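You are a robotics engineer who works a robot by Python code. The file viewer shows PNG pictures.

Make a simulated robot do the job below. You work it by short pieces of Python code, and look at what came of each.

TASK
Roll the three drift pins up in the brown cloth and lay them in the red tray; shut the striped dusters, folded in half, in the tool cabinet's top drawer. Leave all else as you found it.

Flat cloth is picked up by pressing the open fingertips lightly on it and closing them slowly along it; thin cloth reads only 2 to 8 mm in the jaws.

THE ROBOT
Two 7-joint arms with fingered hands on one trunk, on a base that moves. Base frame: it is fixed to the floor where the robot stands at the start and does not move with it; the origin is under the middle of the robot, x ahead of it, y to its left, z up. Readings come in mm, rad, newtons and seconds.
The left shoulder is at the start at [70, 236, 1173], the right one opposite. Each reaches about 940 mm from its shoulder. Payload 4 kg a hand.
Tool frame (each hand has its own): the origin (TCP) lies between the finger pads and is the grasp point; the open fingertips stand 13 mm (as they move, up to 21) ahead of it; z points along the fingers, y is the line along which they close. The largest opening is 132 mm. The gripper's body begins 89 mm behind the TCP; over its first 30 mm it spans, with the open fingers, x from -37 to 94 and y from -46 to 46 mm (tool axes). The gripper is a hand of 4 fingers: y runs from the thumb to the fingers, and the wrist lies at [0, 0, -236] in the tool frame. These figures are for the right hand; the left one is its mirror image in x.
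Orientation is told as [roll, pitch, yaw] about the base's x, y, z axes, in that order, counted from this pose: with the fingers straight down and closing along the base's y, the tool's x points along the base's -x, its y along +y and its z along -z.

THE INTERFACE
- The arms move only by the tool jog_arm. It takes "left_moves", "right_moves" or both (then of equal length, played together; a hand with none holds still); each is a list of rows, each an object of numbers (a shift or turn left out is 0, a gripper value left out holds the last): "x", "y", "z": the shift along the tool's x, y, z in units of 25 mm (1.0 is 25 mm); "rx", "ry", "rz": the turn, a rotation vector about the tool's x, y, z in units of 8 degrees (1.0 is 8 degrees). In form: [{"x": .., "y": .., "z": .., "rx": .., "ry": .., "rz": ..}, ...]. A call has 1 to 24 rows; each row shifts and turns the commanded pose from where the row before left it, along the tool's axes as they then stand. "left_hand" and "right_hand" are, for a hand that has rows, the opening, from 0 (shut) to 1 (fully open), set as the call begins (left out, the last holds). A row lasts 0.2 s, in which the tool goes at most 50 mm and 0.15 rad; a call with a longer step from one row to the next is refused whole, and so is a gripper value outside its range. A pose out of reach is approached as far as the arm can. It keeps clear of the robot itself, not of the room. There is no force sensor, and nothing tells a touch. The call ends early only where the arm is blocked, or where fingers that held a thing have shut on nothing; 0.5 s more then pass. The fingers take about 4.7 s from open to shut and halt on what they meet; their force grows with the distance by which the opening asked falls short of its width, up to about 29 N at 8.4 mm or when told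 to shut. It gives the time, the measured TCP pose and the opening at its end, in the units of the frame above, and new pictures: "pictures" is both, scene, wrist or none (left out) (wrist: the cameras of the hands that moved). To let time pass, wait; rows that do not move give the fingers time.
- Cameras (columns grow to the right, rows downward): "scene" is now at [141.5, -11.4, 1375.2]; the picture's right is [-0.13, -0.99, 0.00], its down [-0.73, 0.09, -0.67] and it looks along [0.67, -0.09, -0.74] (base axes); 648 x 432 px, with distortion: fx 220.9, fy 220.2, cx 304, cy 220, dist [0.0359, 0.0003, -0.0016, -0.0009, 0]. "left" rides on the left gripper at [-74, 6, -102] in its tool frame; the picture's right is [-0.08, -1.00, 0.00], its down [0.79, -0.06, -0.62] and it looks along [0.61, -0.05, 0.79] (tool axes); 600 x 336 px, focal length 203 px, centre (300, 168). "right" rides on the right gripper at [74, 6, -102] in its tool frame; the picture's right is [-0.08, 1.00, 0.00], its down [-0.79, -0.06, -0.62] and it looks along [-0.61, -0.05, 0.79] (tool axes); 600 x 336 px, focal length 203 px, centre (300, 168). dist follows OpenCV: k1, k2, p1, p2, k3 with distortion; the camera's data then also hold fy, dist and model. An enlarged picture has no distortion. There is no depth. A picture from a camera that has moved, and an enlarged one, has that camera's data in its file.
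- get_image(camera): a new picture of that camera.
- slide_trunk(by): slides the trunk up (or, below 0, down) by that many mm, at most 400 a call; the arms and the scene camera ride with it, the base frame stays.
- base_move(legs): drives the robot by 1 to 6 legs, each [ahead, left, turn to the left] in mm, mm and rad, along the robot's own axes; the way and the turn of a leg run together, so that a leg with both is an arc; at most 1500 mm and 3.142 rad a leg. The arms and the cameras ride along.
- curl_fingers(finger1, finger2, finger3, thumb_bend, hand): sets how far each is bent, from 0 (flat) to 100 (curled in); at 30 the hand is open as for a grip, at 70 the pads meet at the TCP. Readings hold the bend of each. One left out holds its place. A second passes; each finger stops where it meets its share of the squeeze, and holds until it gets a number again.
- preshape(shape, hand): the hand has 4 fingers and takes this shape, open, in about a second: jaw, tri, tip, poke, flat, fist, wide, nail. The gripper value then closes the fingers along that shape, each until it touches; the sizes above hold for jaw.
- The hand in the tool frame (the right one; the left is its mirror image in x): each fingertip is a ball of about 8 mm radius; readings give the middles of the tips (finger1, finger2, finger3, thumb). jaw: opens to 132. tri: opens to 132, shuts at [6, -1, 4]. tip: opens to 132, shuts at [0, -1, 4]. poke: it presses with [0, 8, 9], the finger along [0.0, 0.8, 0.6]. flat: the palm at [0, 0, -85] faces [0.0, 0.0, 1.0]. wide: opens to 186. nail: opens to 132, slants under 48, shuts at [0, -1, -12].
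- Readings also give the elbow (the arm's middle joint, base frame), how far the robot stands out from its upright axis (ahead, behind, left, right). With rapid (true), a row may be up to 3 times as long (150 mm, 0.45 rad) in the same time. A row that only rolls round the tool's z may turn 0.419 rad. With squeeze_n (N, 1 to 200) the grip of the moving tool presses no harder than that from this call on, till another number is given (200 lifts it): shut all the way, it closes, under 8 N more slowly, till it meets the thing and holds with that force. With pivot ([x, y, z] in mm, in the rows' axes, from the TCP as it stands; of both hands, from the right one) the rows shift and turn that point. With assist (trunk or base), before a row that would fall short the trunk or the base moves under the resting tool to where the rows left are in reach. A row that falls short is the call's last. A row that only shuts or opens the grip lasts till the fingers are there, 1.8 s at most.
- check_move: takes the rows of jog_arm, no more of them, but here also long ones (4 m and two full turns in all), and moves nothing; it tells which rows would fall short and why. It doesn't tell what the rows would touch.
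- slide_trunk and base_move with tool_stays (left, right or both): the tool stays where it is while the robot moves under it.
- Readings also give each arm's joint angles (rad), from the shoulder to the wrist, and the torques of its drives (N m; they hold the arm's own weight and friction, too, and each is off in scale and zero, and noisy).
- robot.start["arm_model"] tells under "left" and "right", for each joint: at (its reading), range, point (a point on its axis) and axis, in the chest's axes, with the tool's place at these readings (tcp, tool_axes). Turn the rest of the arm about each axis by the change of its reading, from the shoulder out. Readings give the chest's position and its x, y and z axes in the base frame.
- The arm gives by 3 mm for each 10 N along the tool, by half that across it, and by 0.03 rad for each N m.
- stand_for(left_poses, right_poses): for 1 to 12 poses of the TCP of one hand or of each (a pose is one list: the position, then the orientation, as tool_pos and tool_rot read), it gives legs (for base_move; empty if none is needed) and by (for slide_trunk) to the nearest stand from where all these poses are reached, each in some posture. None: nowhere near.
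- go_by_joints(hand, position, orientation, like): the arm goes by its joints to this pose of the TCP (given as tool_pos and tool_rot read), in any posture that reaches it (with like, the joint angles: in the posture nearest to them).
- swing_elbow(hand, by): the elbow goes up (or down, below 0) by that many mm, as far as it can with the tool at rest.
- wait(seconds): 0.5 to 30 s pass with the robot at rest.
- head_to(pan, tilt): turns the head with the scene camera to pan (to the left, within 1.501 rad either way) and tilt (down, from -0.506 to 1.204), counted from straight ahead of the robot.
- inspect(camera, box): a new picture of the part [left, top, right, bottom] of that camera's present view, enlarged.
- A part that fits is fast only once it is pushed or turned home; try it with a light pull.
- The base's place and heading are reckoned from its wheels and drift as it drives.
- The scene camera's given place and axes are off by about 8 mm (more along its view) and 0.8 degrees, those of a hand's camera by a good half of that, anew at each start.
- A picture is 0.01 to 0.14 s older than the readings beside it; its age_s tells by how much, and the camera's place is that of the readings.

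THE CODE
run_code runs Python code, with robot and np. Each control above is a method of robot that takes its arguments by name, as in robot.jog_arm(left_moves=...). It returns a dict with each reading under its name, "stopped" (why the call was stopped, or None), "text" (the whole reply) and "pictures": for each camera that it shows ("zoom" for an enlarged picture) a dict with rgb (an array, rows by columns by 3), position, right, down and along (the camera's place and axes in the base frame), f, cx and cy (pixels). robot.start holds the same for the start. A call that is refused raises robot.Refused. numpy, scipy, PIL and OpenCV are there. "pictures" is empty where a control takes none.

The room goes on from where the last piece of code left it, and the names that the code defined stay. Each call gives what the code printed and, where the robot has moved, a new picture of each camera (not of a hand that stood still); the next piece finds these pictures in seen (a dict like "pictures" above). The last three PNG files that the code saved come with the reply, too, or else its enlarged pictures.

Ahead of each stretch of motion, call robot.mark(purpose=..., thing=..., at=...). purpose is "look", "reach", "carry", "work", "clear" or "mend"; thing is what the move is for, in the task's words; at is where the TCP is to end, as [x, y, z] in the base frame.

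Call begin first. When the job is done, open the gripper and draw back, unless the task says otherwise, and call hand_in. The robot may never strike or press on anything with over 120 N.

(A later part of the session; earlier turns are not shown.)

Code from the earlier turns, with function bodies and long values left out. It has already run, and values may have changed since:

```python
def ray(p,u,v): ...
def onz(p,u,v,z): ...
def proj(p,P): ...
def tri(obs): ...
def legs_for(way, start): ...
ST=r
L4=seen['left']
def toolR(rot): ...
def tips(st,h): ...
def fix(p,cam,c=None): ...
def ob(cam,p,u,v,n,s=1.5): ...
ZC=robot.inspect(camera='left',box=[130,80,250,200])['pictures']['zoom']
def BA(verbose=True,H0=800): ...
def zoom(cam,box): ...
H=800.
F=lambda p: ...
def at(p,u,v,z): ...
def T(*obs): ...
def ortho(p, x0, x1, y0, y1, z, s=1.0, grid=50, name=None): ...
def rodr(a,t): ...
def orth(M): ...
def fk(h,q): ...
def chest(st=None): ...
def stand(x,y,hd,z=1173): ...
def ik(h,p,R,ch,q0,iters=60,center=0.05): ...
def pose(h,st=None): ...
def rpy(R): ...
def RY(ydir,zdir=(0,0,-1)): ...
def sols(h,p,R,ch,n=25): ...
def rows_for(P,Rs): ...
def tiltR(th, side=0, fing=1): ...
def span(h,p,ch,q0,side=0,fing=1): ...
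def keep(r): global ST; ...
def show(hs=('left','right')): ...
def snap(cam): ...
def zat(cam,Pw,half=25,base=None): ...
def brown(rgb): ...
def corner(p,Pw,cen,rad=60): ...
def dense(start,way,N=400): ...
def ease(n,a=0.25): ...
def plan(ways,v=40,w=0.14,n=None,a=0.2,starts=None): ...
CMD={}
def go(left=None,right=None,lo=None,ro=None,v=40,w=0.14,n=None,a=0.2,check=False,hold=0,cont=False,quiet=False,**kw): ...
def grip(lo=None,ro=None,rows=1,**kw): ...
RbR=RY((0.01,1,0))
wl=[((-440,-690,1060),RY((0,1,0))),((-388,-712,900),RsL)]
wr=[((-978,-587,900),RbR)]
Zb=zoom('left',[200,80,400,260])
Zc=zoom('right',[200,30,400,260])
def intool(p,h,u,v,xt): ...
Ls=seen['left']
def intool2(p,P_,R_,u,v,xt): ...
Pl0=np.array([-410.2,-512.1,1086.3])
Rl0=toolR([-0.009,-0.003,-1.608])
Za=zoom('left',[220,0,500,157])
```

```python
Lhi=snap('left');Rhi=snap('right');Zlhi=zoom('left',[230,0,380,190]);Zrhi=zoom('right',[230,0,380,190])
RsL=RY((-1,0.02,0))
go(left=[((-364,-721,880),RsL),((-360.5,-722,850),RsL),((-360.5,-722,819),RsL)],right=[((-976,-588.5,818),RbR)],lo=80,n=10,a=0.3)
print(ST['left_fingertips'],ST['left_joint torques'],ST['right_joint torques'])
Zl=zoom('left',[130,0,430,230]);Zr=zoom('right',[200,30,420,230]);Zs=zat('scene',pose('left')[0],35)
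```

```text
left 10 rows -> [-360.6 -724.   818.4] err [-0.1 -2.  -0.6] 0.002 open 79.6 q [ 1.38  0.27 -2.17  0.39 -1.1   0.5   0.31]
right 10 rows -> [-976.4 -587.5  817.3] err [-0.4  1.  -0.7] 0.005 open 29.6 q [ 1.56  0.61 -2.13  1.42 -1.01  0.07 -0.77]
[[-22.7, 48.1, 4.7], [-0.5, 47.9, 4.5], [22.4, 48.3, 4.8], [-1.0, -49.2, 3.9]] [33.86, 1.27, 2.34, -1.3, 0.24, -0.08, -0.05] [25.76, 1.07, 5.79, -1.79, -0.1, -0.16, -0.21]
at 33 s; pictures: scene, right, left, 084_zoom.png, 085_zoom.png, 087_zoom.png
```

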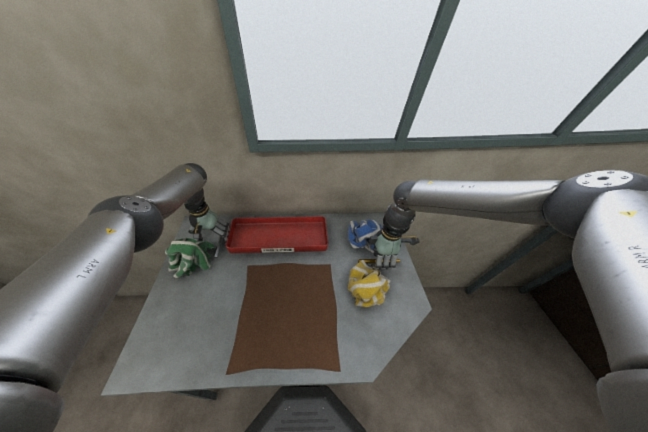

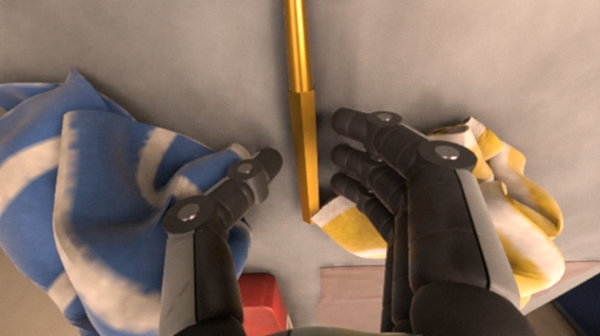

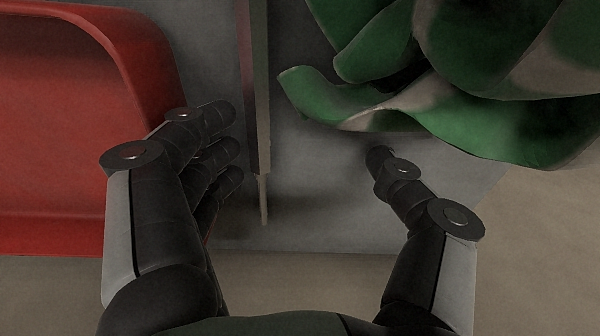

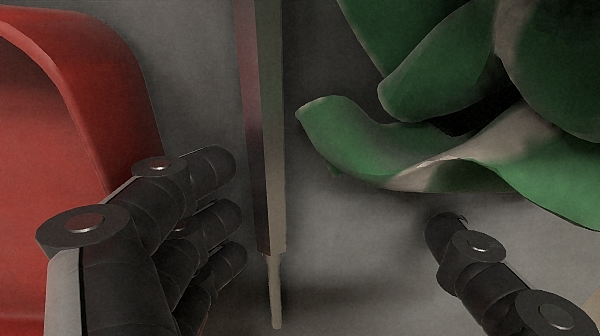

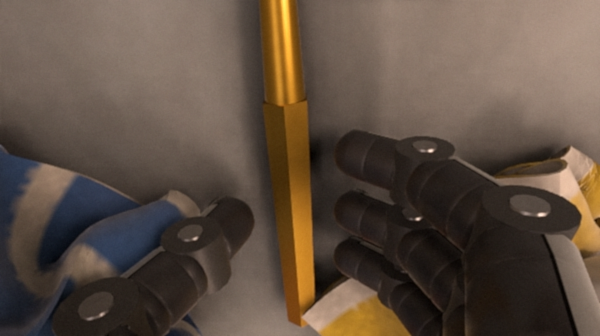

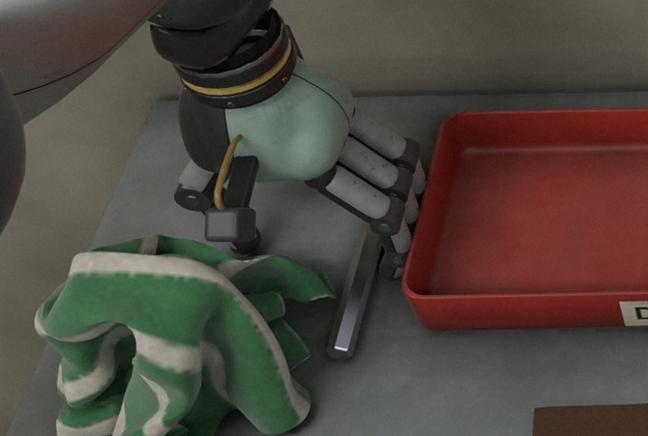

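```python
print('steel tip',T((Zb,291,181),(Zl,277,328)),'shoulder',T((Zb,303,101),(Zl,279,253)))
print('brass sh',T((Zc,301,46),(Zr,284,107)),T((Zc,313,45),(Zr,306,100)),'butt',T((Zc,311,196),(Zr,301,324)))
print(tips(ST,'left').round(1),tips(ST,'right').round(1))
for z in (808,812,816): print(z,at(Zl,263,150,z),at(Zl,284,150,z),at(Zr,284,107,z),at(Zr,306,100,z))
```

```text
steel tip (array([-392.904, -809.19 ,  804.559]), array([0.5, 0.5])) shoulder (array([-387.659, -746.171,  806.894]), array([0.4, 0.4]))
brass sh (array([-1021.765,  -588.478,   822.709]), array([0.2, 0.2])) (array([-1019.388,  -581.694,   810.534]), array([0.3, 0.3])) butt (array([-912.307, -590.652,  814.245]), array([0.3, 0.3]))
[[-408.2 -700.3  813.6]
 [-408.5 -722.5  813.9]
 [-409.4 -745.4  813.6]
 [-311.4 -724.   814.5]] [[-999.4 -564.2  812.1]
 [-975.4 -565.1  812.4]
 [-952.9 -564.6  812. ]
 [-976.5 -612.3  813.5]]
808 [-390.311 -695.567  808.   ] [-382.48  -695.151  808.   ] [-1017.032  -589.069   808.   ] [-1018.558  -581.894   808.   ]
812 [-389.436 -694.012  812.   ] [-381.895 -693.611  812.   ] [-1018.322  -588.972   812.   ] [-1019.794  -582.055   812.   ]
816 [-388.562 -692.457  816.   ] [-381.309 -692.072  816.   ] [-1019.612  -588.875   816.   ] [-1021.029  -582.216   816.   ]
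at 33 s; pictures: none, as the robot has not moved
```

```python
def lin(h,pts):
    # explicit row list: pts = [(pos,R)...] one per row
    P=[pose(h)[0]]+[np.array(p,float) for p,_ in pts];Rs=[pose(h)[1]]+[R for _,R in pts]
    CMD[h]=(P[-1],Rs[-1]);return rows_for(P,Rs)
robot.mark(purpose="reach",thing="steel and brass drift pins",at=[-378,-722,813])
xs=[-360.5,-360.5,-360.5,-361,-362,-364,-366,-368,-370,-372,-374,-376,-377,-377,-377,-377]
L=lin('left',[((x,-722,813.2),RsL) for x in xs]);Rr=lin('right',[((-976,-588.5,813.6),RbR)]*len(xs))
keep(robot.jog_arm(left_moves=L,right_moves=Rr,left_hand=0,right_hand=0));show();print(ST['left_fingertips'],ST['right_fingertips'],ST['left_bend'],ST['right_bend'])
```

```text
left [-376.7 -722.9  817.7] z [ 0.   -0.01 -1.  ] y [-1.    0.02 -0.  ] open 13.0 q [ 1.39  0.28 -2.12  0.44 -1.11  0.44  0.33]
right [-976.  -588.1  814.3] z [ 0.  0. -1.] y [0.01 1.   0.  ] open 8.8 q [ 1.55  0.6  -2.13  1.4  -1.    0.07 -0.77]
t 36.6 base [-690.0, -28.7, -1.609] chest [-689.4, -32.8, 1301.7]
[[-23.6, 17.6, 4.5], [-0.3, 18.0, 4.7], [23.0, 15.8, 5.3], [-0.3, -12.7, 4.7]] [[23.0, 12.8, 4.8], [-0.2, 11.2, 4.9], [-23.3, 11.7, 5.3], [-0.3, -13.4, 2.7]] [64.0, 64.0, 65.0, 68.0] [67.0, 67.0, 67.0, 67.0]
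at 37 s; pictures: scene, right, left
```

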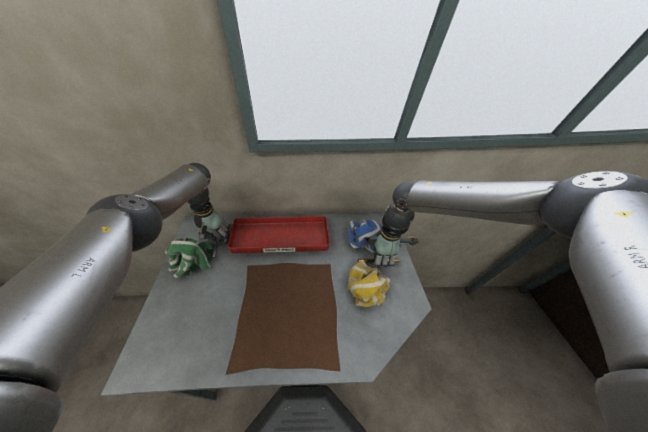

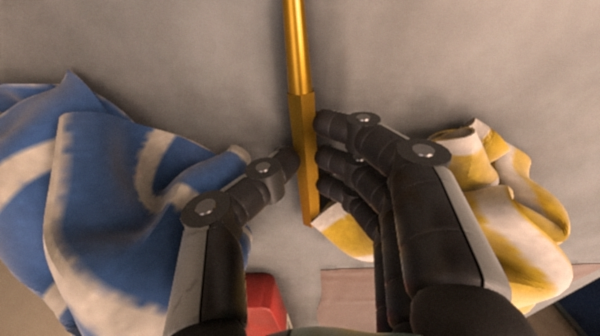

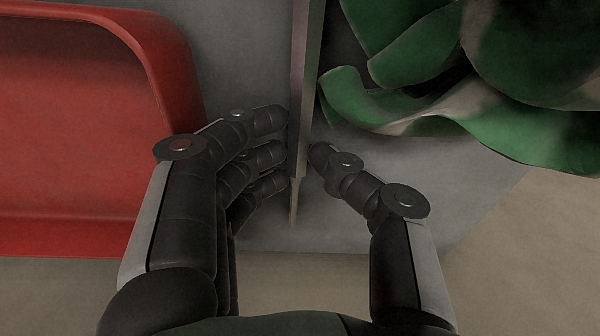

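```python
print(ST['left_joint torques'],ST['right_joint torques'])
Zl=zoom('left',[200,70,400,240]);Zr=zoom('right',[220,70,400,240]);Zs=zoom('scene',[180,200,340,290])
print([at(Zs,u,v,836).round(0) for u,v in [(184,228),(600,220)]])
```

```text
[26.8, 0.11, 2.23, 0.4, 0.01, 0.18, -0.03] [25.78, 1.32, 6.02, -1.64, -0.06, -0.19, -0.24]
[array([-429., -653.,  836.]), array([-806., -643.,  836.])]
at 37 s; pictures: 091_zoom.png, 092_zoom.png, 093_zoom.png
```

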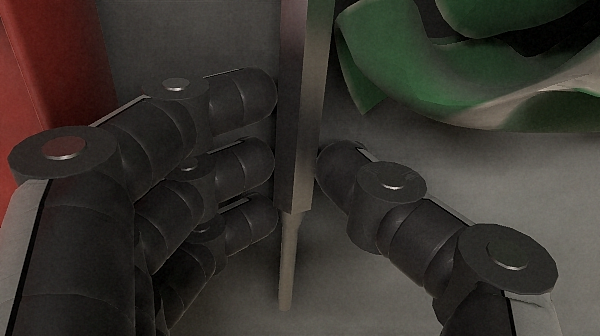

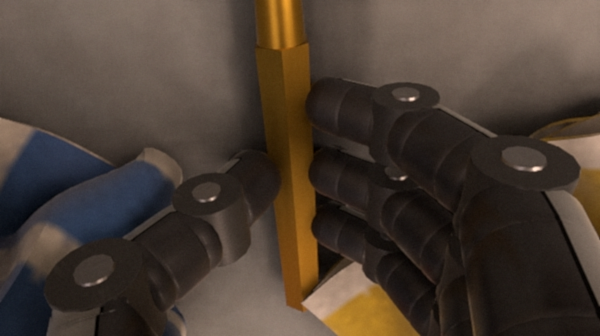

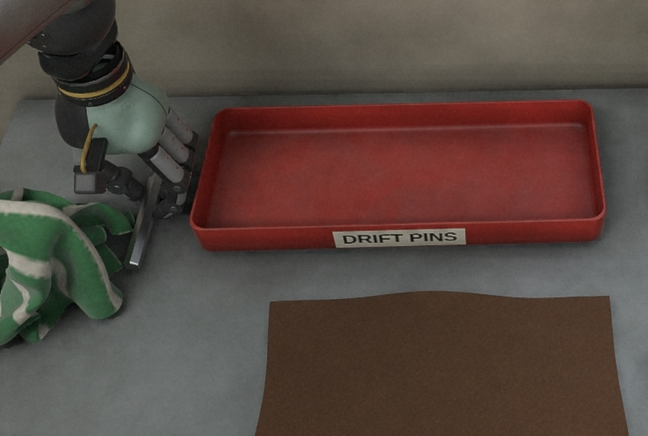

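```python
robot.mark(purpose="carry",thing="steel and brass drift pins",at=[-378,-715,890])
go(left=[((-376,-722,835),RsL),((-378,-715,890),RsL)],right=[((-976,-588.5,832),RbR),((-972,-588,905),RbR)],v=16,a=0.5)
print(ST['left_fingertips'],ST['right_fingertips'],ST['left_joint torques'])
Zl=zoom('left',[200,0,400,240]);Zr=zoom('right',[200,0,400,240])
```

```text
left 8 rows -> [-378.3 -713.7  885.8] err [-0.3  1.3 -4.2] 0.006 open 11.8 q [ 1.53  0.45 -1.97  0.77 -1.25  0.27  0.38]
right 8 rows -> [-971.5 -588.7  904.3] err [ 0.5 -0.7 -0.7] 0.004 open 8.8 q [ 1.73  0.66 -2.09  1.56 -1.14  0.12 -0.7 ]
[[-23.1, 17.4, 3.4], [-0.1, 17.7, 4.7], [22.8, 13.6, 4.7], [-0.4, -7.3, 2.0]] [[23.0, 12.8, 4.8], [-0.4, 13.3, 5.0], [-23.3, 11.7, 5.3], [-0.3, -13.4, 2.7]] [35.86, 0.91, 5.99, 0.59, 0.06, -0.09, -0.07]
at 39 s; pictures: scene, right, left, 095_zoom.png, 096_zoom.png
```

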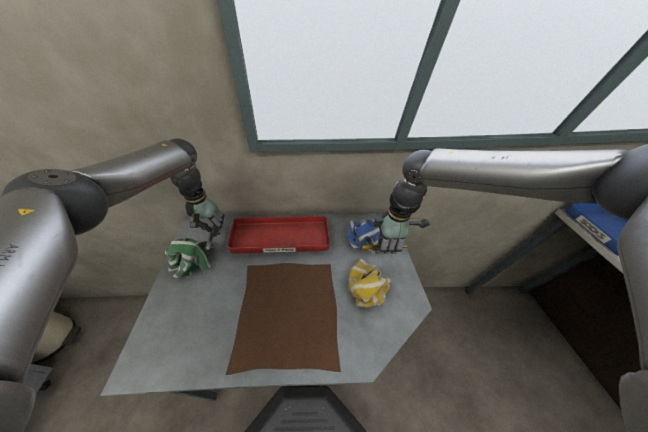

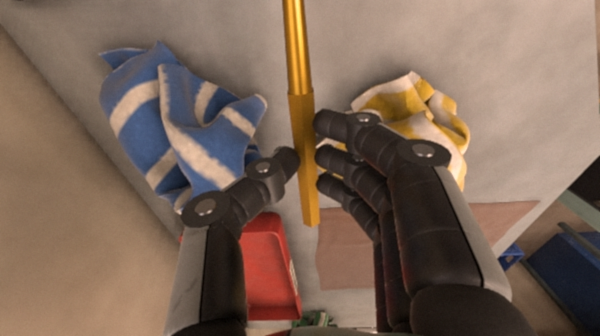

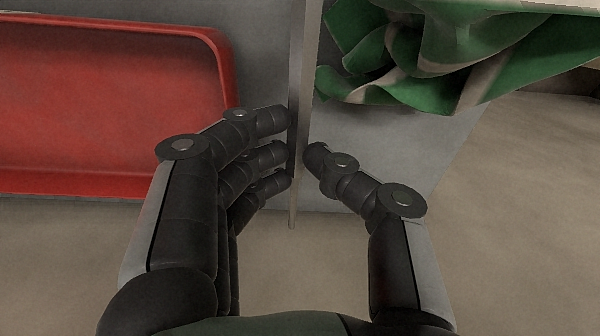

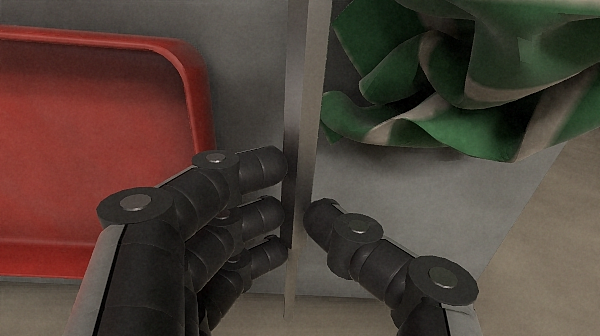

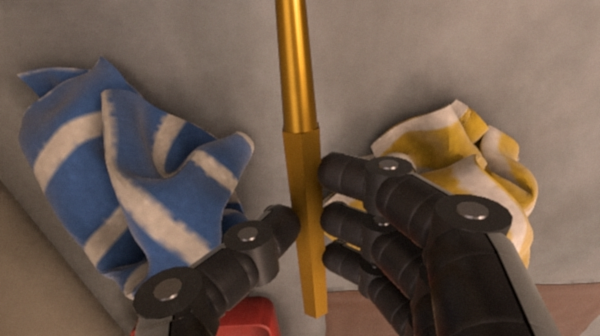

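```python
dv=np.array([0.045,0.999,0]);dv/=np.linalg.norm(dv);uv=np.array([dv[1],-dv[0],0])
RN=RY(dv)
def cl(a,s,z): # cloth frame: a along the roll axis (+ = left), s from far edge towards robot
    return np.array([-658.5,-590,0])+uv*a+dv*s+[0,0,z]
print(cl(0,88,0),cl(151,0,0),cl(-151,0,0),cl(151,323,0))
wl=[((-520,-590,905),RY((-0.65,0.75,0))),(cl(-11,85,862),RN),(cl(-11,85,819.5),RN)]
wr=[((-930,-530,918),RN),((-875,-465,912),RN)]
robot.mark(purpose="carry",thing="steel drift pin",at=cl(-11,85,819).tolist())
go(left=wl,right=wr,v=35)
print(ST['left_joint torques'])
Zs=zat('scene',pose('left')[0],50)
```

```text
[-654.54  -502.089    0.   ] [-507.653 -596.795    0.   ] [-809.347 -583.205    0.   ] [-493.118 -274.122    0.   ]
STOPPED stopped in row 5 (left hand): the held thing left the tool; the commanded pose is now the measured one
!! ['stopped in row 5 (left hand): the held thing left the tool; the commanded pose is now the measured one']
left 15 rows -> [-452.9 -641.5  903.4] err [ 212.8 -136.9   83.9] 1.151 open 0.0 q [ 1.6   0.6  -1.91  1.35 -1.26  0.09  0.33]
right 15 rows -> [-951.4 -555.8  914.6] err [-76.4 -90.8   2.6] 0.019 open 8.8 q [ 1.74  0.7  -2.06  1.71 -1.18  0.07 -0.58]
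[30.49, 0.14, 8.88, 1.17, 0.0, 0.11, 0.03]
at 40 s; pictures: scene, right, left, 100_zoom.png
```

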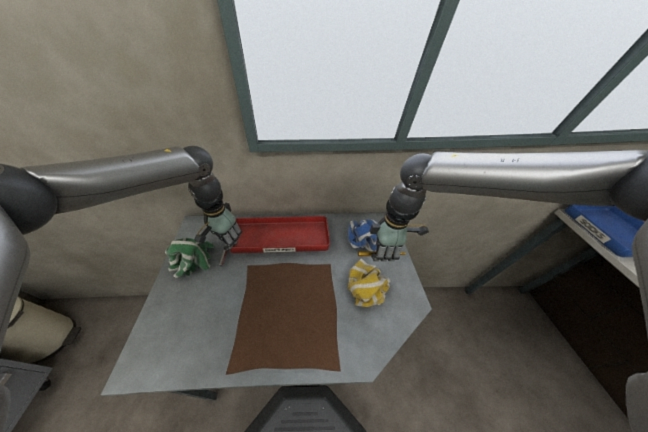

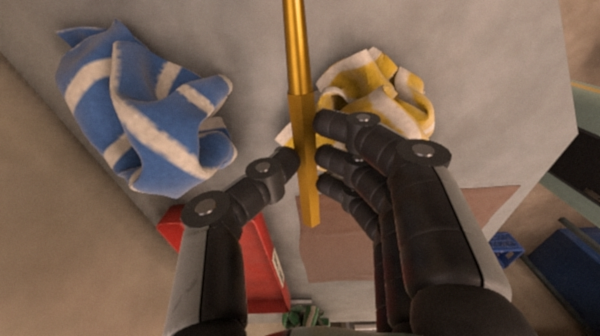

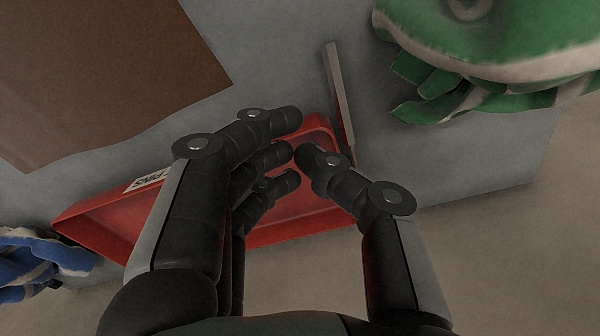

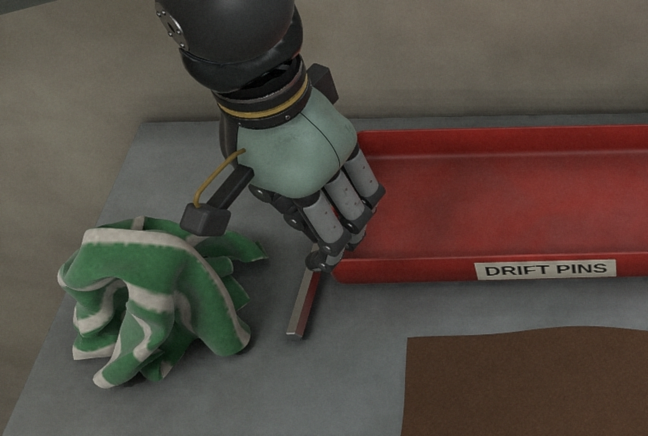

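```python
Zl=zoom('left',[270,20,430,190]);Zr=zoom('right',[220,70,400,240])
print(at(Zs,294,337,H+6),at(Zs,313,275,H+6),ST['right_fingertips'])
Ls=seen['left'];Ls['cam']='left'
print(at(Ls,329,44,H+6),at(Ls,352,145,H+6),at(Ls,355,166,H+6))
```

```text
[-413.12  -596.161  806.   ] [-417.568 -657.332  806.   ] [[23.0, 12.8, 4.8], [-0.4, 13.3, 5.0], [-23.3, 11.7, 5.3], [-0.3, -13.4, 2.7]]
[-416.285 -605.501  806.   ] [-421.942 -708.965  806.   ] [-425.671 -739.737  806.   ]
at 40 s; pictures: 102_zoom.png, 103_zoom.png
```

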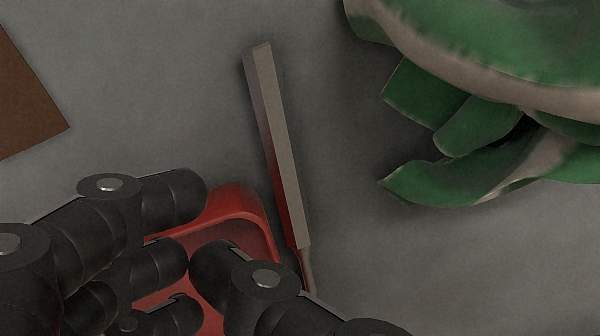

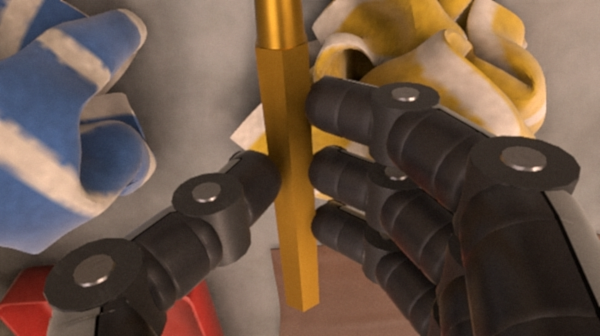

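```python
print('A from left',at(Zl,70,128,801.5),T((Zl,384,103),(Zs,248,301)),at(Zl,384,103,801))
RsL=RY((0.998,-0.06,0))
wl=[((-435,-638,903),RY((0.2,1,0))),((-417,-637,880),RsL)]
wr=[((-800,-515,915),RN),(cl(-8,87,865),RN),(cl(-8,87,818.5),RN)]
robot.mark(purpose="carry",thing="brass drift pin (left hand goes back for the steel pin)",at=cl(-8,87,818).tolist())
go(left=wl,right=wr,lo=28,v=30,w=0.149,a=0.12)
print(ST['right_joint torques'])
Zs=zoom('scene',[180,220,340,320]);Zl=zoom('left',[200,30,400,260])
```

```text
A from left [-509.929 -603.34   801.5  ] (array([-355.881, -657.824,  772.124]), array([5.3, 5.3])) [-369.044 -649.728  801.   ]
left 20 rows -> [-417.  -637.5  879.3] err [ 0.  -0.5 -0.7] 0.005 open 28.8 q [ 1.71  0.6  -2.19  1.38 -1.05  0.21 -2.37]
right 20 rows -> [-661.1 -503.8  817.9] err [ 1.5 -1.1 -0.6] 0.004 open 8.8 q [ 1.48  0.   -2.    1.44 -1.13 -0.04 -0.11]
[25.64, 0.73, 6.89, -0.42, -0.15, -0.24, -0.19]
at 45 s; pictures: scene, right, left, 105_zoom.png, 106_zoom.png
```

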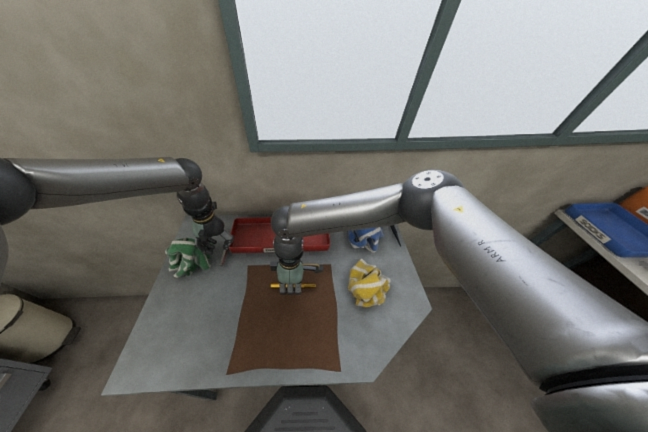

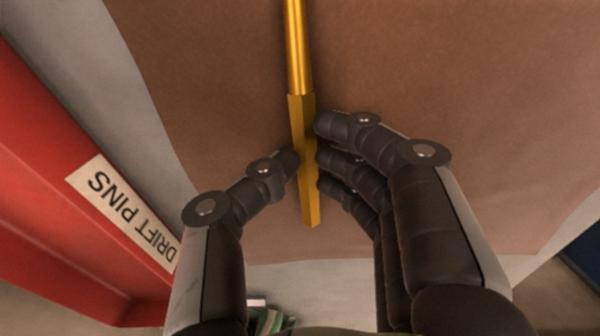

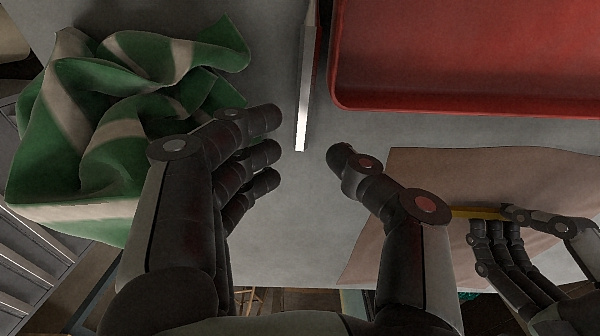

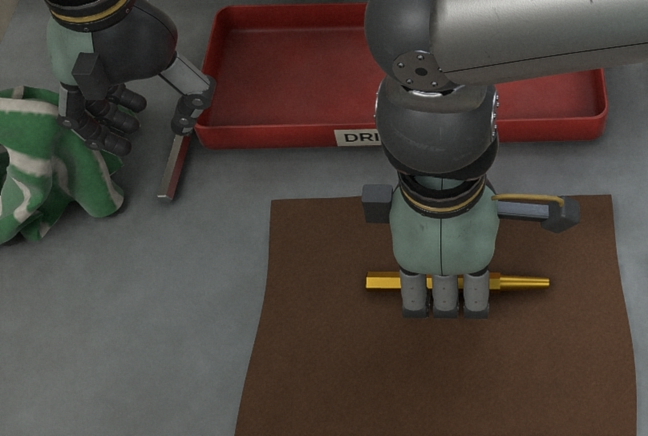

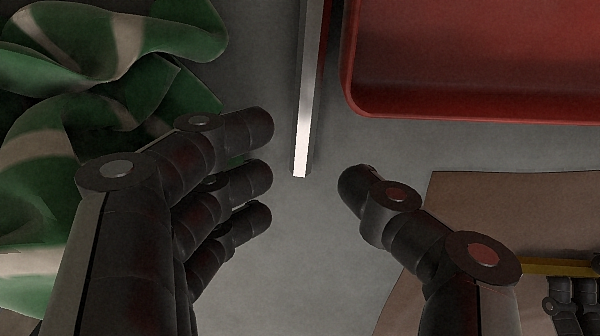

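```python
print('butt',at(Zl,300,177,H+11),'mid',at(Zl,308,60,H+11),at(Zl,313,5,H+11),'A',at(Zl,433,171,801.5))
print('tray front',at(Zl,380,118,836),at(Zl,450,121,836),'corner',at(Zl,352,111,836),'side',at(Zl,341,70,836))
print('scene butt',at(Zs,165,199,H+6),'brass',at(Zs,367,282,H+10),at(Zs,549,283,H+10))
print('A scene',at(Zs,272,200,801.5))
```

```text
butt [-412.883 -597.682  811.   ] mid [-415.934 -670.452  811.   ] [-417.516 -694.354  811.   ] A [-505.478 -598.237  801.5  ]
tray front [-451.963 -650.129  836.   ] [-487.052 -649.212  836.   ] corner [-437.654 -653.435  836.   ] side [-430.371 -672.227  836.   ]
scene butt [-413.281 -596.674  806.   ] brass [-596.627 -507.974  810.   ] [-746.582 -499.814  810.   ]
A scene [-507.038 -593.698  801.5  ]
at 45 s; pictures: none, as the robot has not moved
```

```python
robot.mark(purpose="mend",thing="steel drift pin",at=[-414.5,-635,813])
RsL=RY((0.998,-0.045,0))
pr=pose('right')[0]
zs=[872,858,842,828,818,813]
L=lin('left',[((-414.5,-635,z),RsL) for z in zs]);Rr=lin('right',[(pr+[0,0,dz],RN) for dz in (0,0,0,3,14,34)])
keep(robot.jog_arm(left_moves=L,right_moves=Rr,right_hand=28/132));show();print(ST['left_joint torques'])
Zl=zoom('left',[200,70,400,240])
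```

```text
left [-414.6 -635.1  817.8] z [-0. -0. -1.] y [ 1.   -0.05 -0.  ] open 29.2 q [ 1.58  0.57 -2.21  1.28 -0.96  0.18 -2.39]
right [-662.4 -503.1  852.8] z [-0.  0. -1.] y [ 0.05  1.   -0.  ] open 27.7 q [ 1.53  0.02 -1.96  1.49 -1.18 -0.01 -0.08]
t 47.5 base [-690.0, -28.7, -1.609] chest [-687.6, -32.0, 1301.8]
[25.4, 0.51, 5.27, 0.65, 0.86, -0.54, -0.13]
at 48 s; pictures: scene, right, left, 109_zoom.png
```

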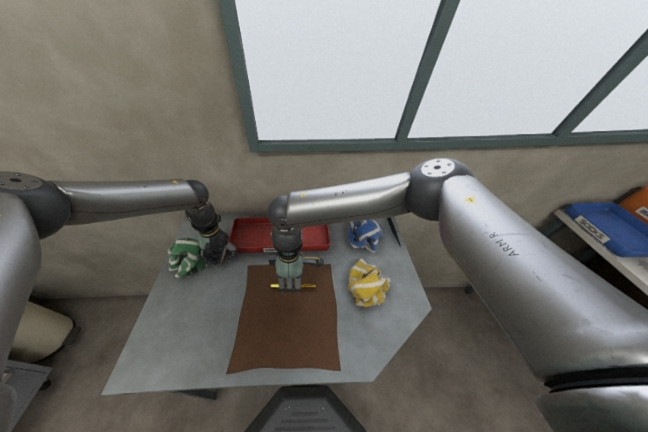

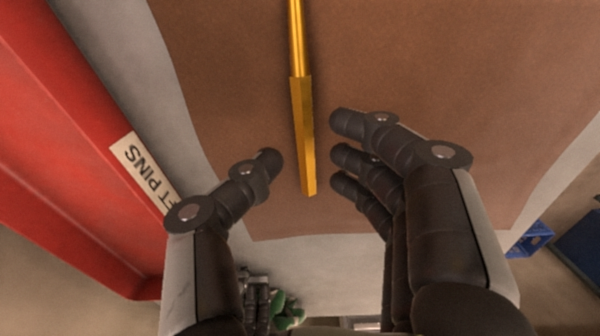

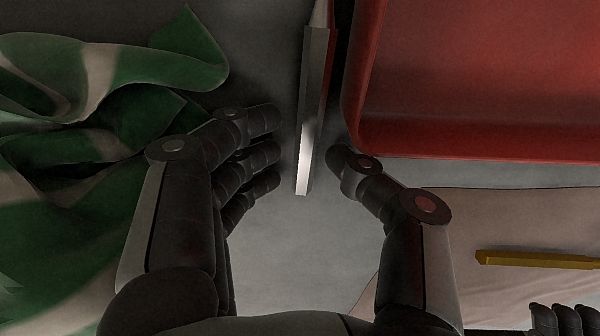

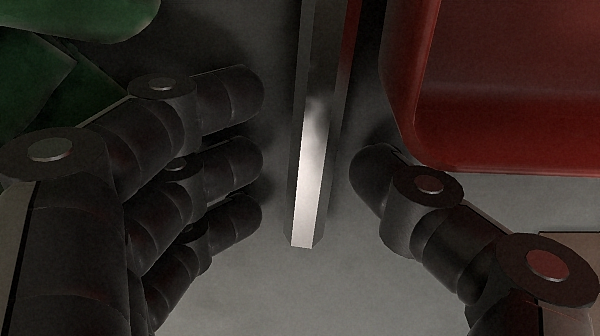

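```python
RsL2=rodr([0,1,0],np.radians(-3))@RsL
RkR=RY((1,-0.01,0))
plr=plan({'right':[((-800,-560,925),RY((0.5,0.85,0))),((-1000,-690,925),RY((0.95,0.3,0))),((-1086,-745,905),RkR)]},v=45,a=0.2)['right']
n=len(plr[0])-1;print(n)
c0=(np.array([-414.5,-635,813.]),RsL)
Pl=[c0[0]]+[np.array([-414.8,-635,816.0])]*n;Rl=[c0[1]]+[RsL2]*n
CMD['left']=(Pl[-1],Rl[-1]);CMD['right']=(plr[0][-1],plr[1][-1])
keep(robot.jog_arm(left_moves=rows_for(Pl,Rl),right_moves=rows_for(*plr),left_hand=0,squeeze_n=12));show();print(ST['left_joint torques'],ST['left_fingertips'],ST['text'][-150:])
Zl=zoom('left',[200,70,400,240]);Zr=zoom('right',[200,0,400,260])
```

```text
13
left [-415.1 -635.4  818.2] z [ 0.06 -0.   -1.  ] y [ 1.   -0.05  0.06] open 13.4 q [ 1.58  0.54 -2.22  1.28 -0.99  0.14 -2.36]
right [-1063.9  -731.2   911.9] z [ 0.01 -0.   -1.  ] y [1.   0.07 0.  ] open 27.7 q [ 1.57  0.22 -2.49  0.43 -1.05  0.81  0.33]
t 51.2 base [-690.0, -28.7, -1.609] chest [-688.8, -33.7, 1302.5]
[28.26, 0.64, 6.43, 0.74, -0.02, -0.13, -0.09] [[-22.5, 11.4, 4.7], [0.4, 11.0, 4.7], [22.5, 10.8, 4.1], [-0.2, -15.7, 1.5]] on: [-688.8, -33.7, 1302.5]
chest axes: [[-0.0346, -0.9994, -0.0043], [0.9994, -0.0346, 0.0001], [-0.0003, -0.0043, 1.0]]
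head pan, tilt: [0.0, 0.848]
at 51 s; pictures: scene, right, left, 112_zoom.png, 113_zoom.png
```

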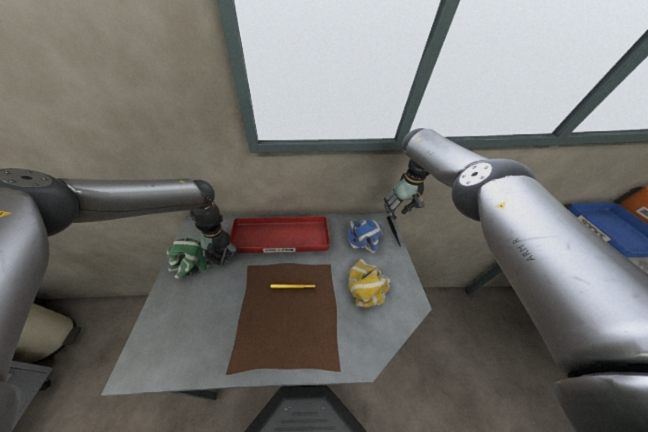

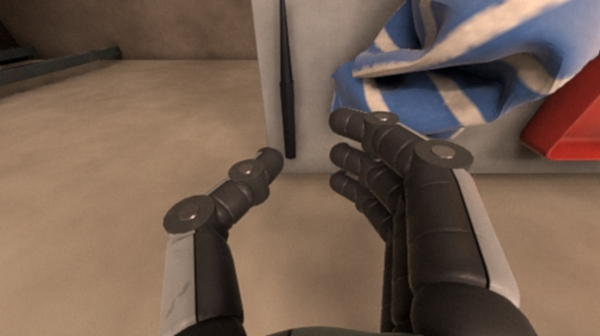

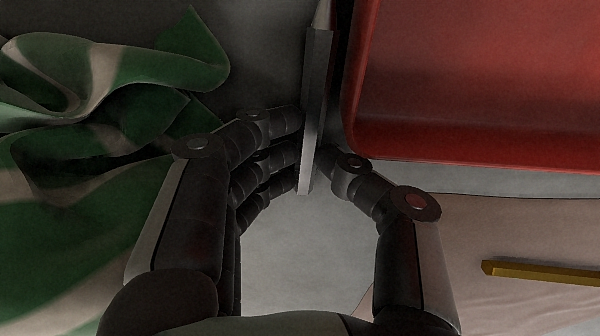

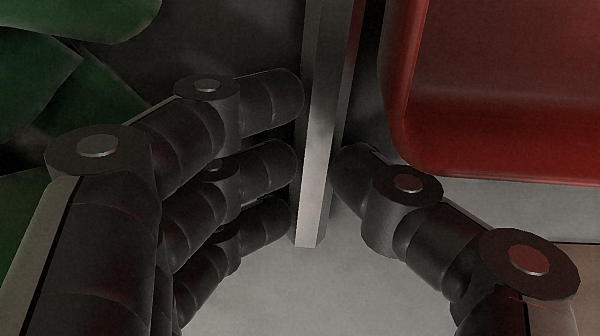

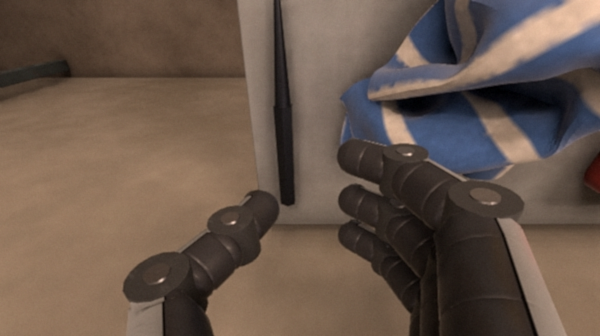

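```python
print([l for l in ST['text'].split('\n') if 'short' in l or 'row' in l])
robot.mark(purpose="carry",thing="steel drift pin",at=cl(15,122,822).tolist())
go(left=[((-414.5,-632,826),RsL2),((-412,-600,834),RsL2),((-415,-545,836),RsL2)],v=20,a=0.4,cont=True)
print(ST['left_fingertips']);Zl=zoom('left',[200,0,400,240])
```

```text
['right hand out of reach, approached as far as the arm can: row 12 (row 12: joint 3 at its end (1 is at the shoulder); short by 7.0 mm and 0.017 rad)']
STOPPED stopped in row 6 (left hand): the held thing left the tool; the commanded pose is now the measured one
!! ['stopped in row 6 (left hand): the held thing left the tool; the commanded pose is now the measured one']
left 7 rows -> [-412.5 -563.8  836.4] err [  2.5 -18.8   0.4] 0.008 open 0.0 q [ 1.63  0.72 -2.15  1.64 -1.06 -0.03 -2.25]
[[-22.3, 3.7, 5.7], [-0.2, 5.0, 6.5], [23.8, 4.1, 4.6], [0.0, -8.2, 4.4]]
at 53 s; pictures: scene, left, 116_zoom.png
```

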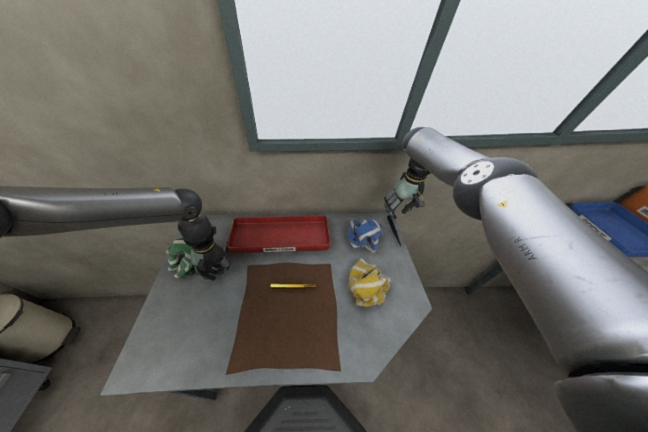

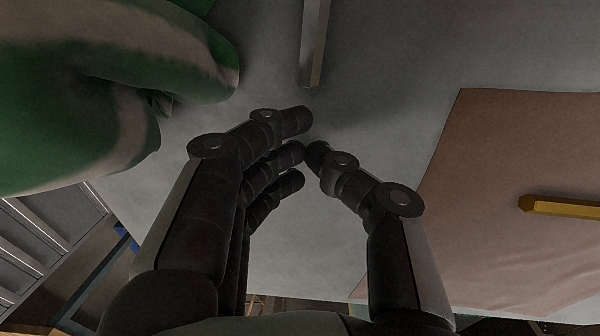

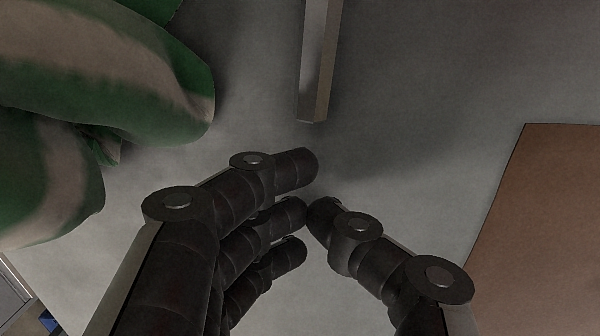

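```python
Ls=seen['left'];Ls['cam']='left'
print('butt',at(Ls,309,87,H+6),'mid',at(Ls,317,2,H+6))
robot.mark(purpose="mend",thing="steel drift pin",at=[-413,-636,905])
go(left=[((-413,-590,880),RsL),((-414,-636,905),RsL)],v=35)
keep(robot.preshape(shape='nail',hand='left'));print(ST['left_fingertips'],ST['left_opening'],ST['left_bend'])
Zs=zoom('scene',[160,190,280,290])
```

```text
butt [-411.144 -596.491  806.   ] mid [-413.105 -636.942  806.   ]
left 3 rows -> [-413.7 -636.8  904. ] err [ 0.3 -0.8 -1. ] 0.003 open 0.0 q [ 1.72  0.65 -2.1   1.41 -1.14  0.18 -2.38]
[[-23.2, 94.1, -4.9], [0.6, 70.7, 6.5], [22.8, 94.4, -5.2], [0.1, -69.2, 6.4]] 130.8 [11.0, 32.0, 11.0, 33.0]
at 56 s; pictures: scene, left, 120_zoom.png
```

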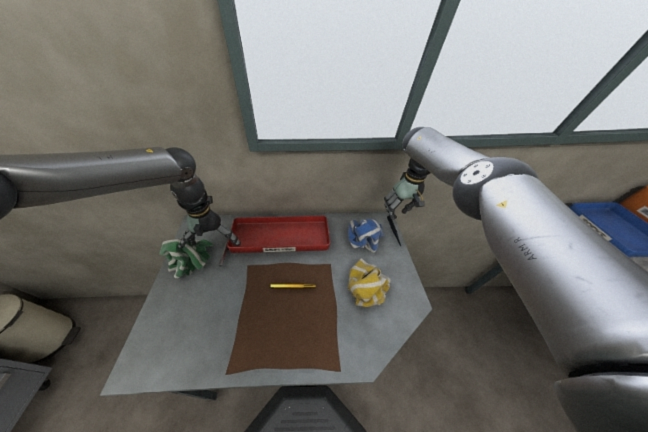

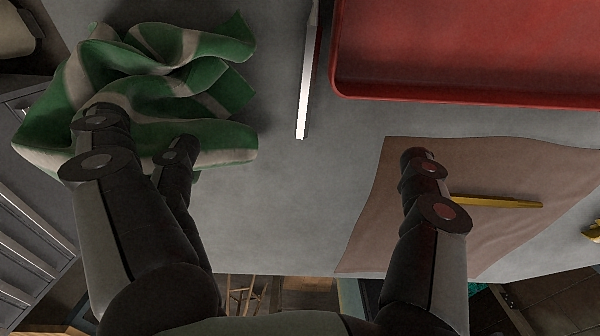

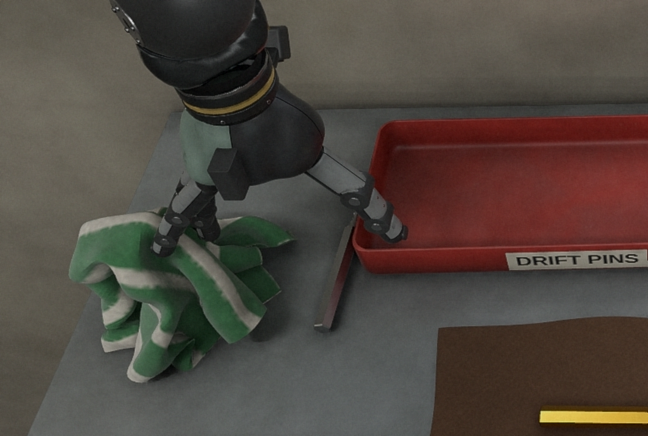

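```python
go(left=[((-413.3,-636,888),RsL)],lo=24,n=19,a=0.1,squeeze_n=200)
print(ST['left_fingertips'],ST['left_opening'],ST['left_bend'])
Zs=zoom('scene',[160,190,280,290]);Zl=zoom('left',[200,0,400,240])
```

```text
left 19 rows -> [-414.1 -636.6  888.8] err [-0.8 -0.6  0.8] 0.006 open 24.1 q [ 1.69  0.64 -2.11  1.39 -1.12  0.17 -2.4 ]
[[-23.2, 103.0, -12.5], [0.0, 20.5, -12.0], [23.0, 103.4, -13.8], [0.1, -22.3, -12.1]] 24.1 [1.0, 68.0, 0.0, 52.0]
at 63 s; pictures: scene, left, 123_zoom.png, 124_zoom.png
```

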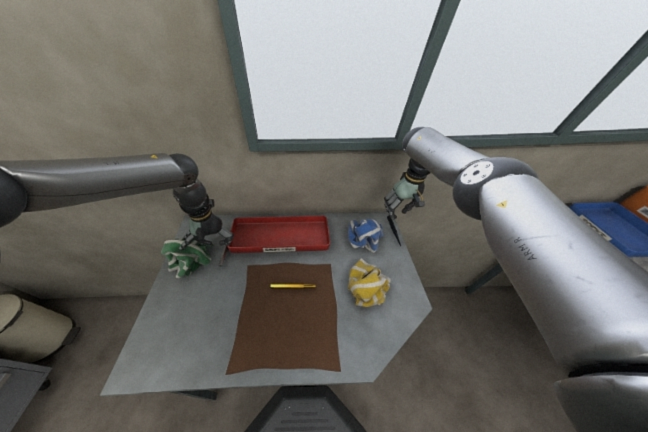

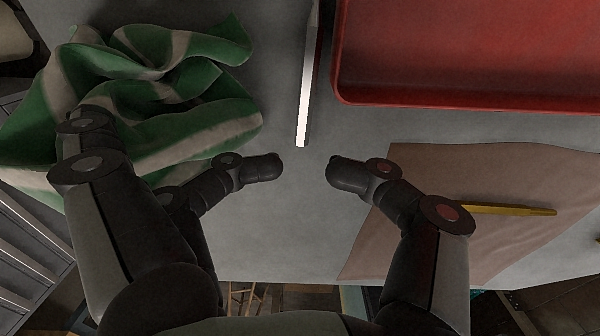

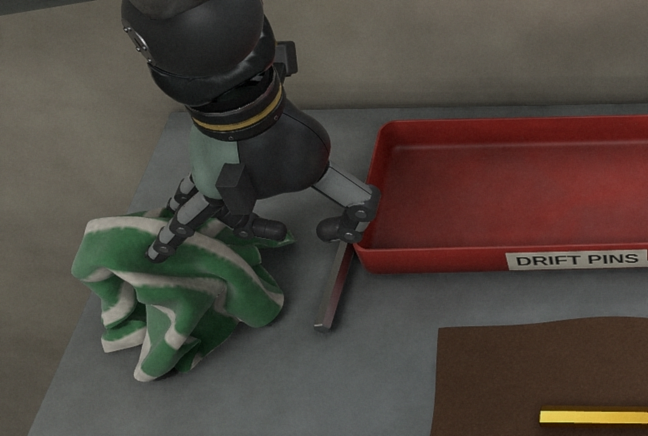

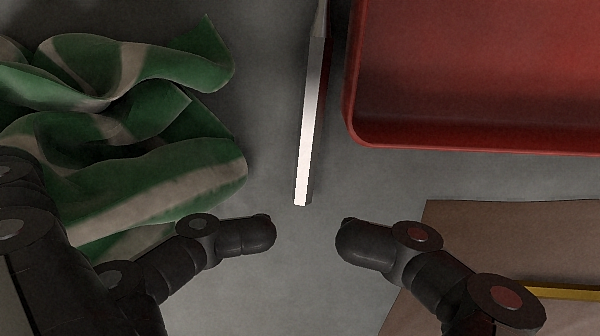

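```python
print('butt',at(Zl,300,205,H+11),at(Zl,310,100,H+11),'flap',at(Zl,247,175,H+12),at(Zl,190,100,H+3),'tray',at(Zl,400,147,836))
RsL2=rodr([0,1,0],np.radians(-1.5))@RsL
go(left=[((-412.3,-635,840),RsL2),((-412.3,-635,801),RsL2)],v=18,a=0.4)
print(ST['left_fingertips'],ST['left_opening'],ST['left_bend'],ST['left_joint torques'])
Zs=zoom('scene',[170,215,260,285]);Zl=zoom('left',[220,100,380,220])
```

```text
butt [-409.932 -596.751  811.   ] [-414.285 -667.619  811.   ] flap [-373.77  -620.198  812.   ] [-342.297 -664.257  803.   ] tray [-463.341 -650.729  836.   ]
left 7 rows -> [-411.9 -634.3  801.7] err [0.4 0.7 0.7] 0.005 open 24.1 q [ 1.52  0.56 -2.14  1.24 -1.    0.13 -2.42]
[[-23.2, 103.0, -12.5], [0.0, 20.5, -12.0], [23.0, 103.5, -13.1], [0.1, -22.3, -12.1]] 24.1 [0.0, 68.0, 0.0, 52.0] [31.17, 0.66, 6.97, 1.05, -0.06, -0.1, -0.06]
at 65 s; pictures: scene, left, 127_zoom.png, 128_zoom.png
```

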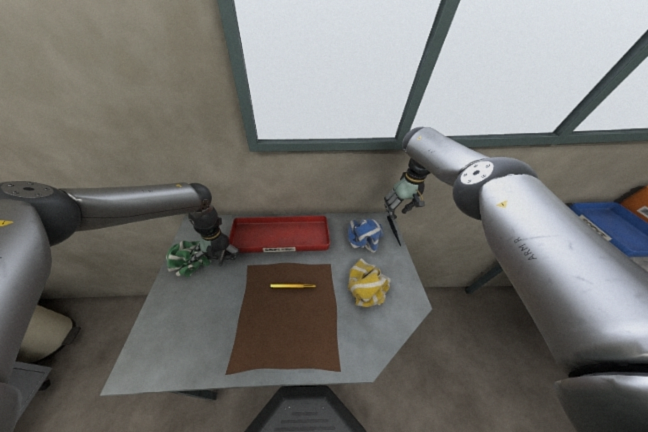

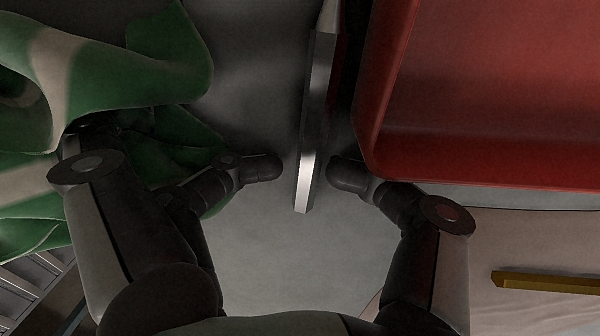

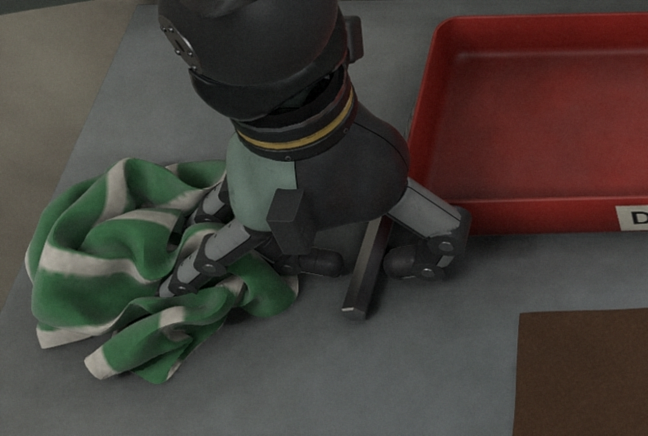

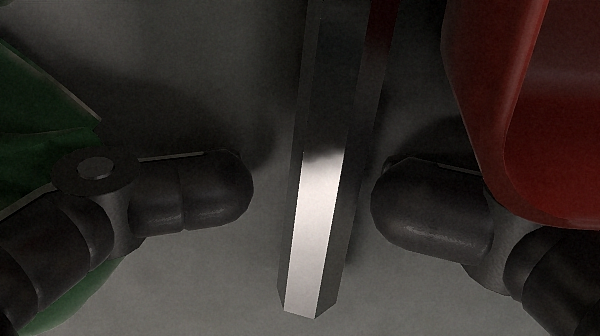

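```python
c0=CMD['left'];p1=np.array([-412.6,-635,798.8])
CMD['left']=(p1,c0[1])
keep(robot.jog_arm(left_moves=rows_for([c0[0],p1,p1,p1,p1],[c0[1]]*5),left_hand=0,squeeze_n=10));show(['left'])
print(ST['left_fingertips'],ST['left_opening'],ST['left_bend'],ST['left_joint torques'])
Zl=zoom('left',[220,100,380,220])
```

```text
left [-412.7 -634.5  800.6] z [ 0.03  0.   -1.  ] y [ 1.   -0.04  0.03] open 10.7 q [ 1.52  0.56 -2.15  1.23 -1.    0.12 -2.42]
t 66.2 base [-690.0, -28.7, -1.609] chest [-688.7, -33.8, 1299.3]
[[-22.3, 100.2, -10.2], [0.7, 10.7, -10.9], [22.8, 100.5, -11.3], [0.2, -16.2, -12.4]] 10.7 [4.0, 73.0, 3.0, 55.0] [28.97, 0.38, 6.63, 1.48, 0.32, 0.37, -0.01]
at 66 s; pictures: scene, left, 131_zoom.png
```

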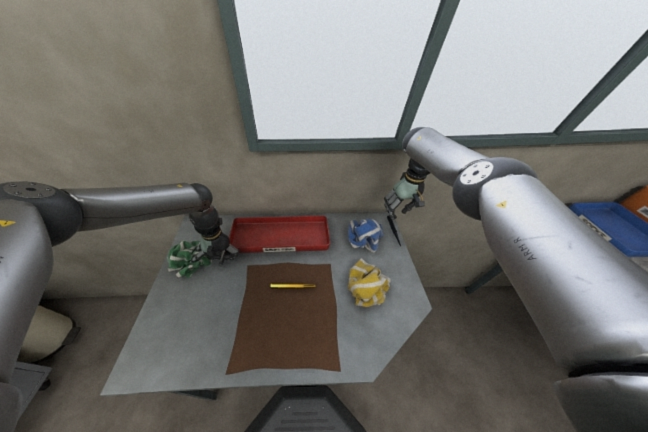

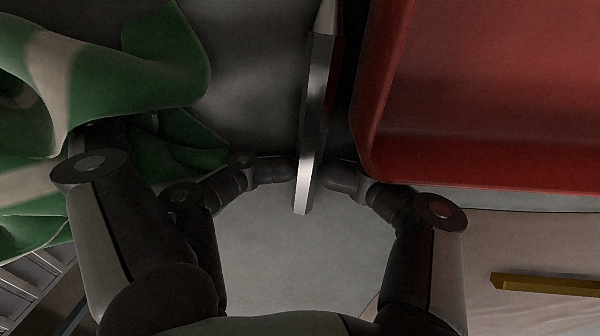

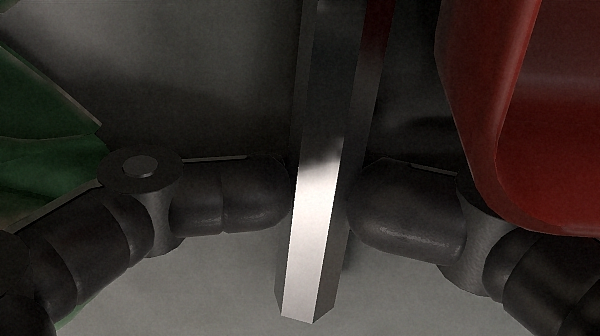

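```python
robot.mark(purpose="carry",thing="steel drift pin",at=[-412.6,-635,840])
go(left=[((-412.6,-635,838),None)],v=8,a=0,cont=True)
print(ST['left_fingertips']);Zs=zoom('scene',[170,205,260,285])
```

```text
left 5 rows -> [-412.  -634.3  837.5] err [ 0.6  0.7 -0.5] 0.007 open 8.4 q [ 1.59  0.6  -2.13  1.31 -1.06  0.13 -2.4 ]
[[-23.3, 84.7, 1.0], [0.7, 10.7, -10.9], [23.1, 81.8, 2.2], [0.2, -16.2, -12.4]]
at 68 s; pictures: scene, left, 134_zoom.png
```

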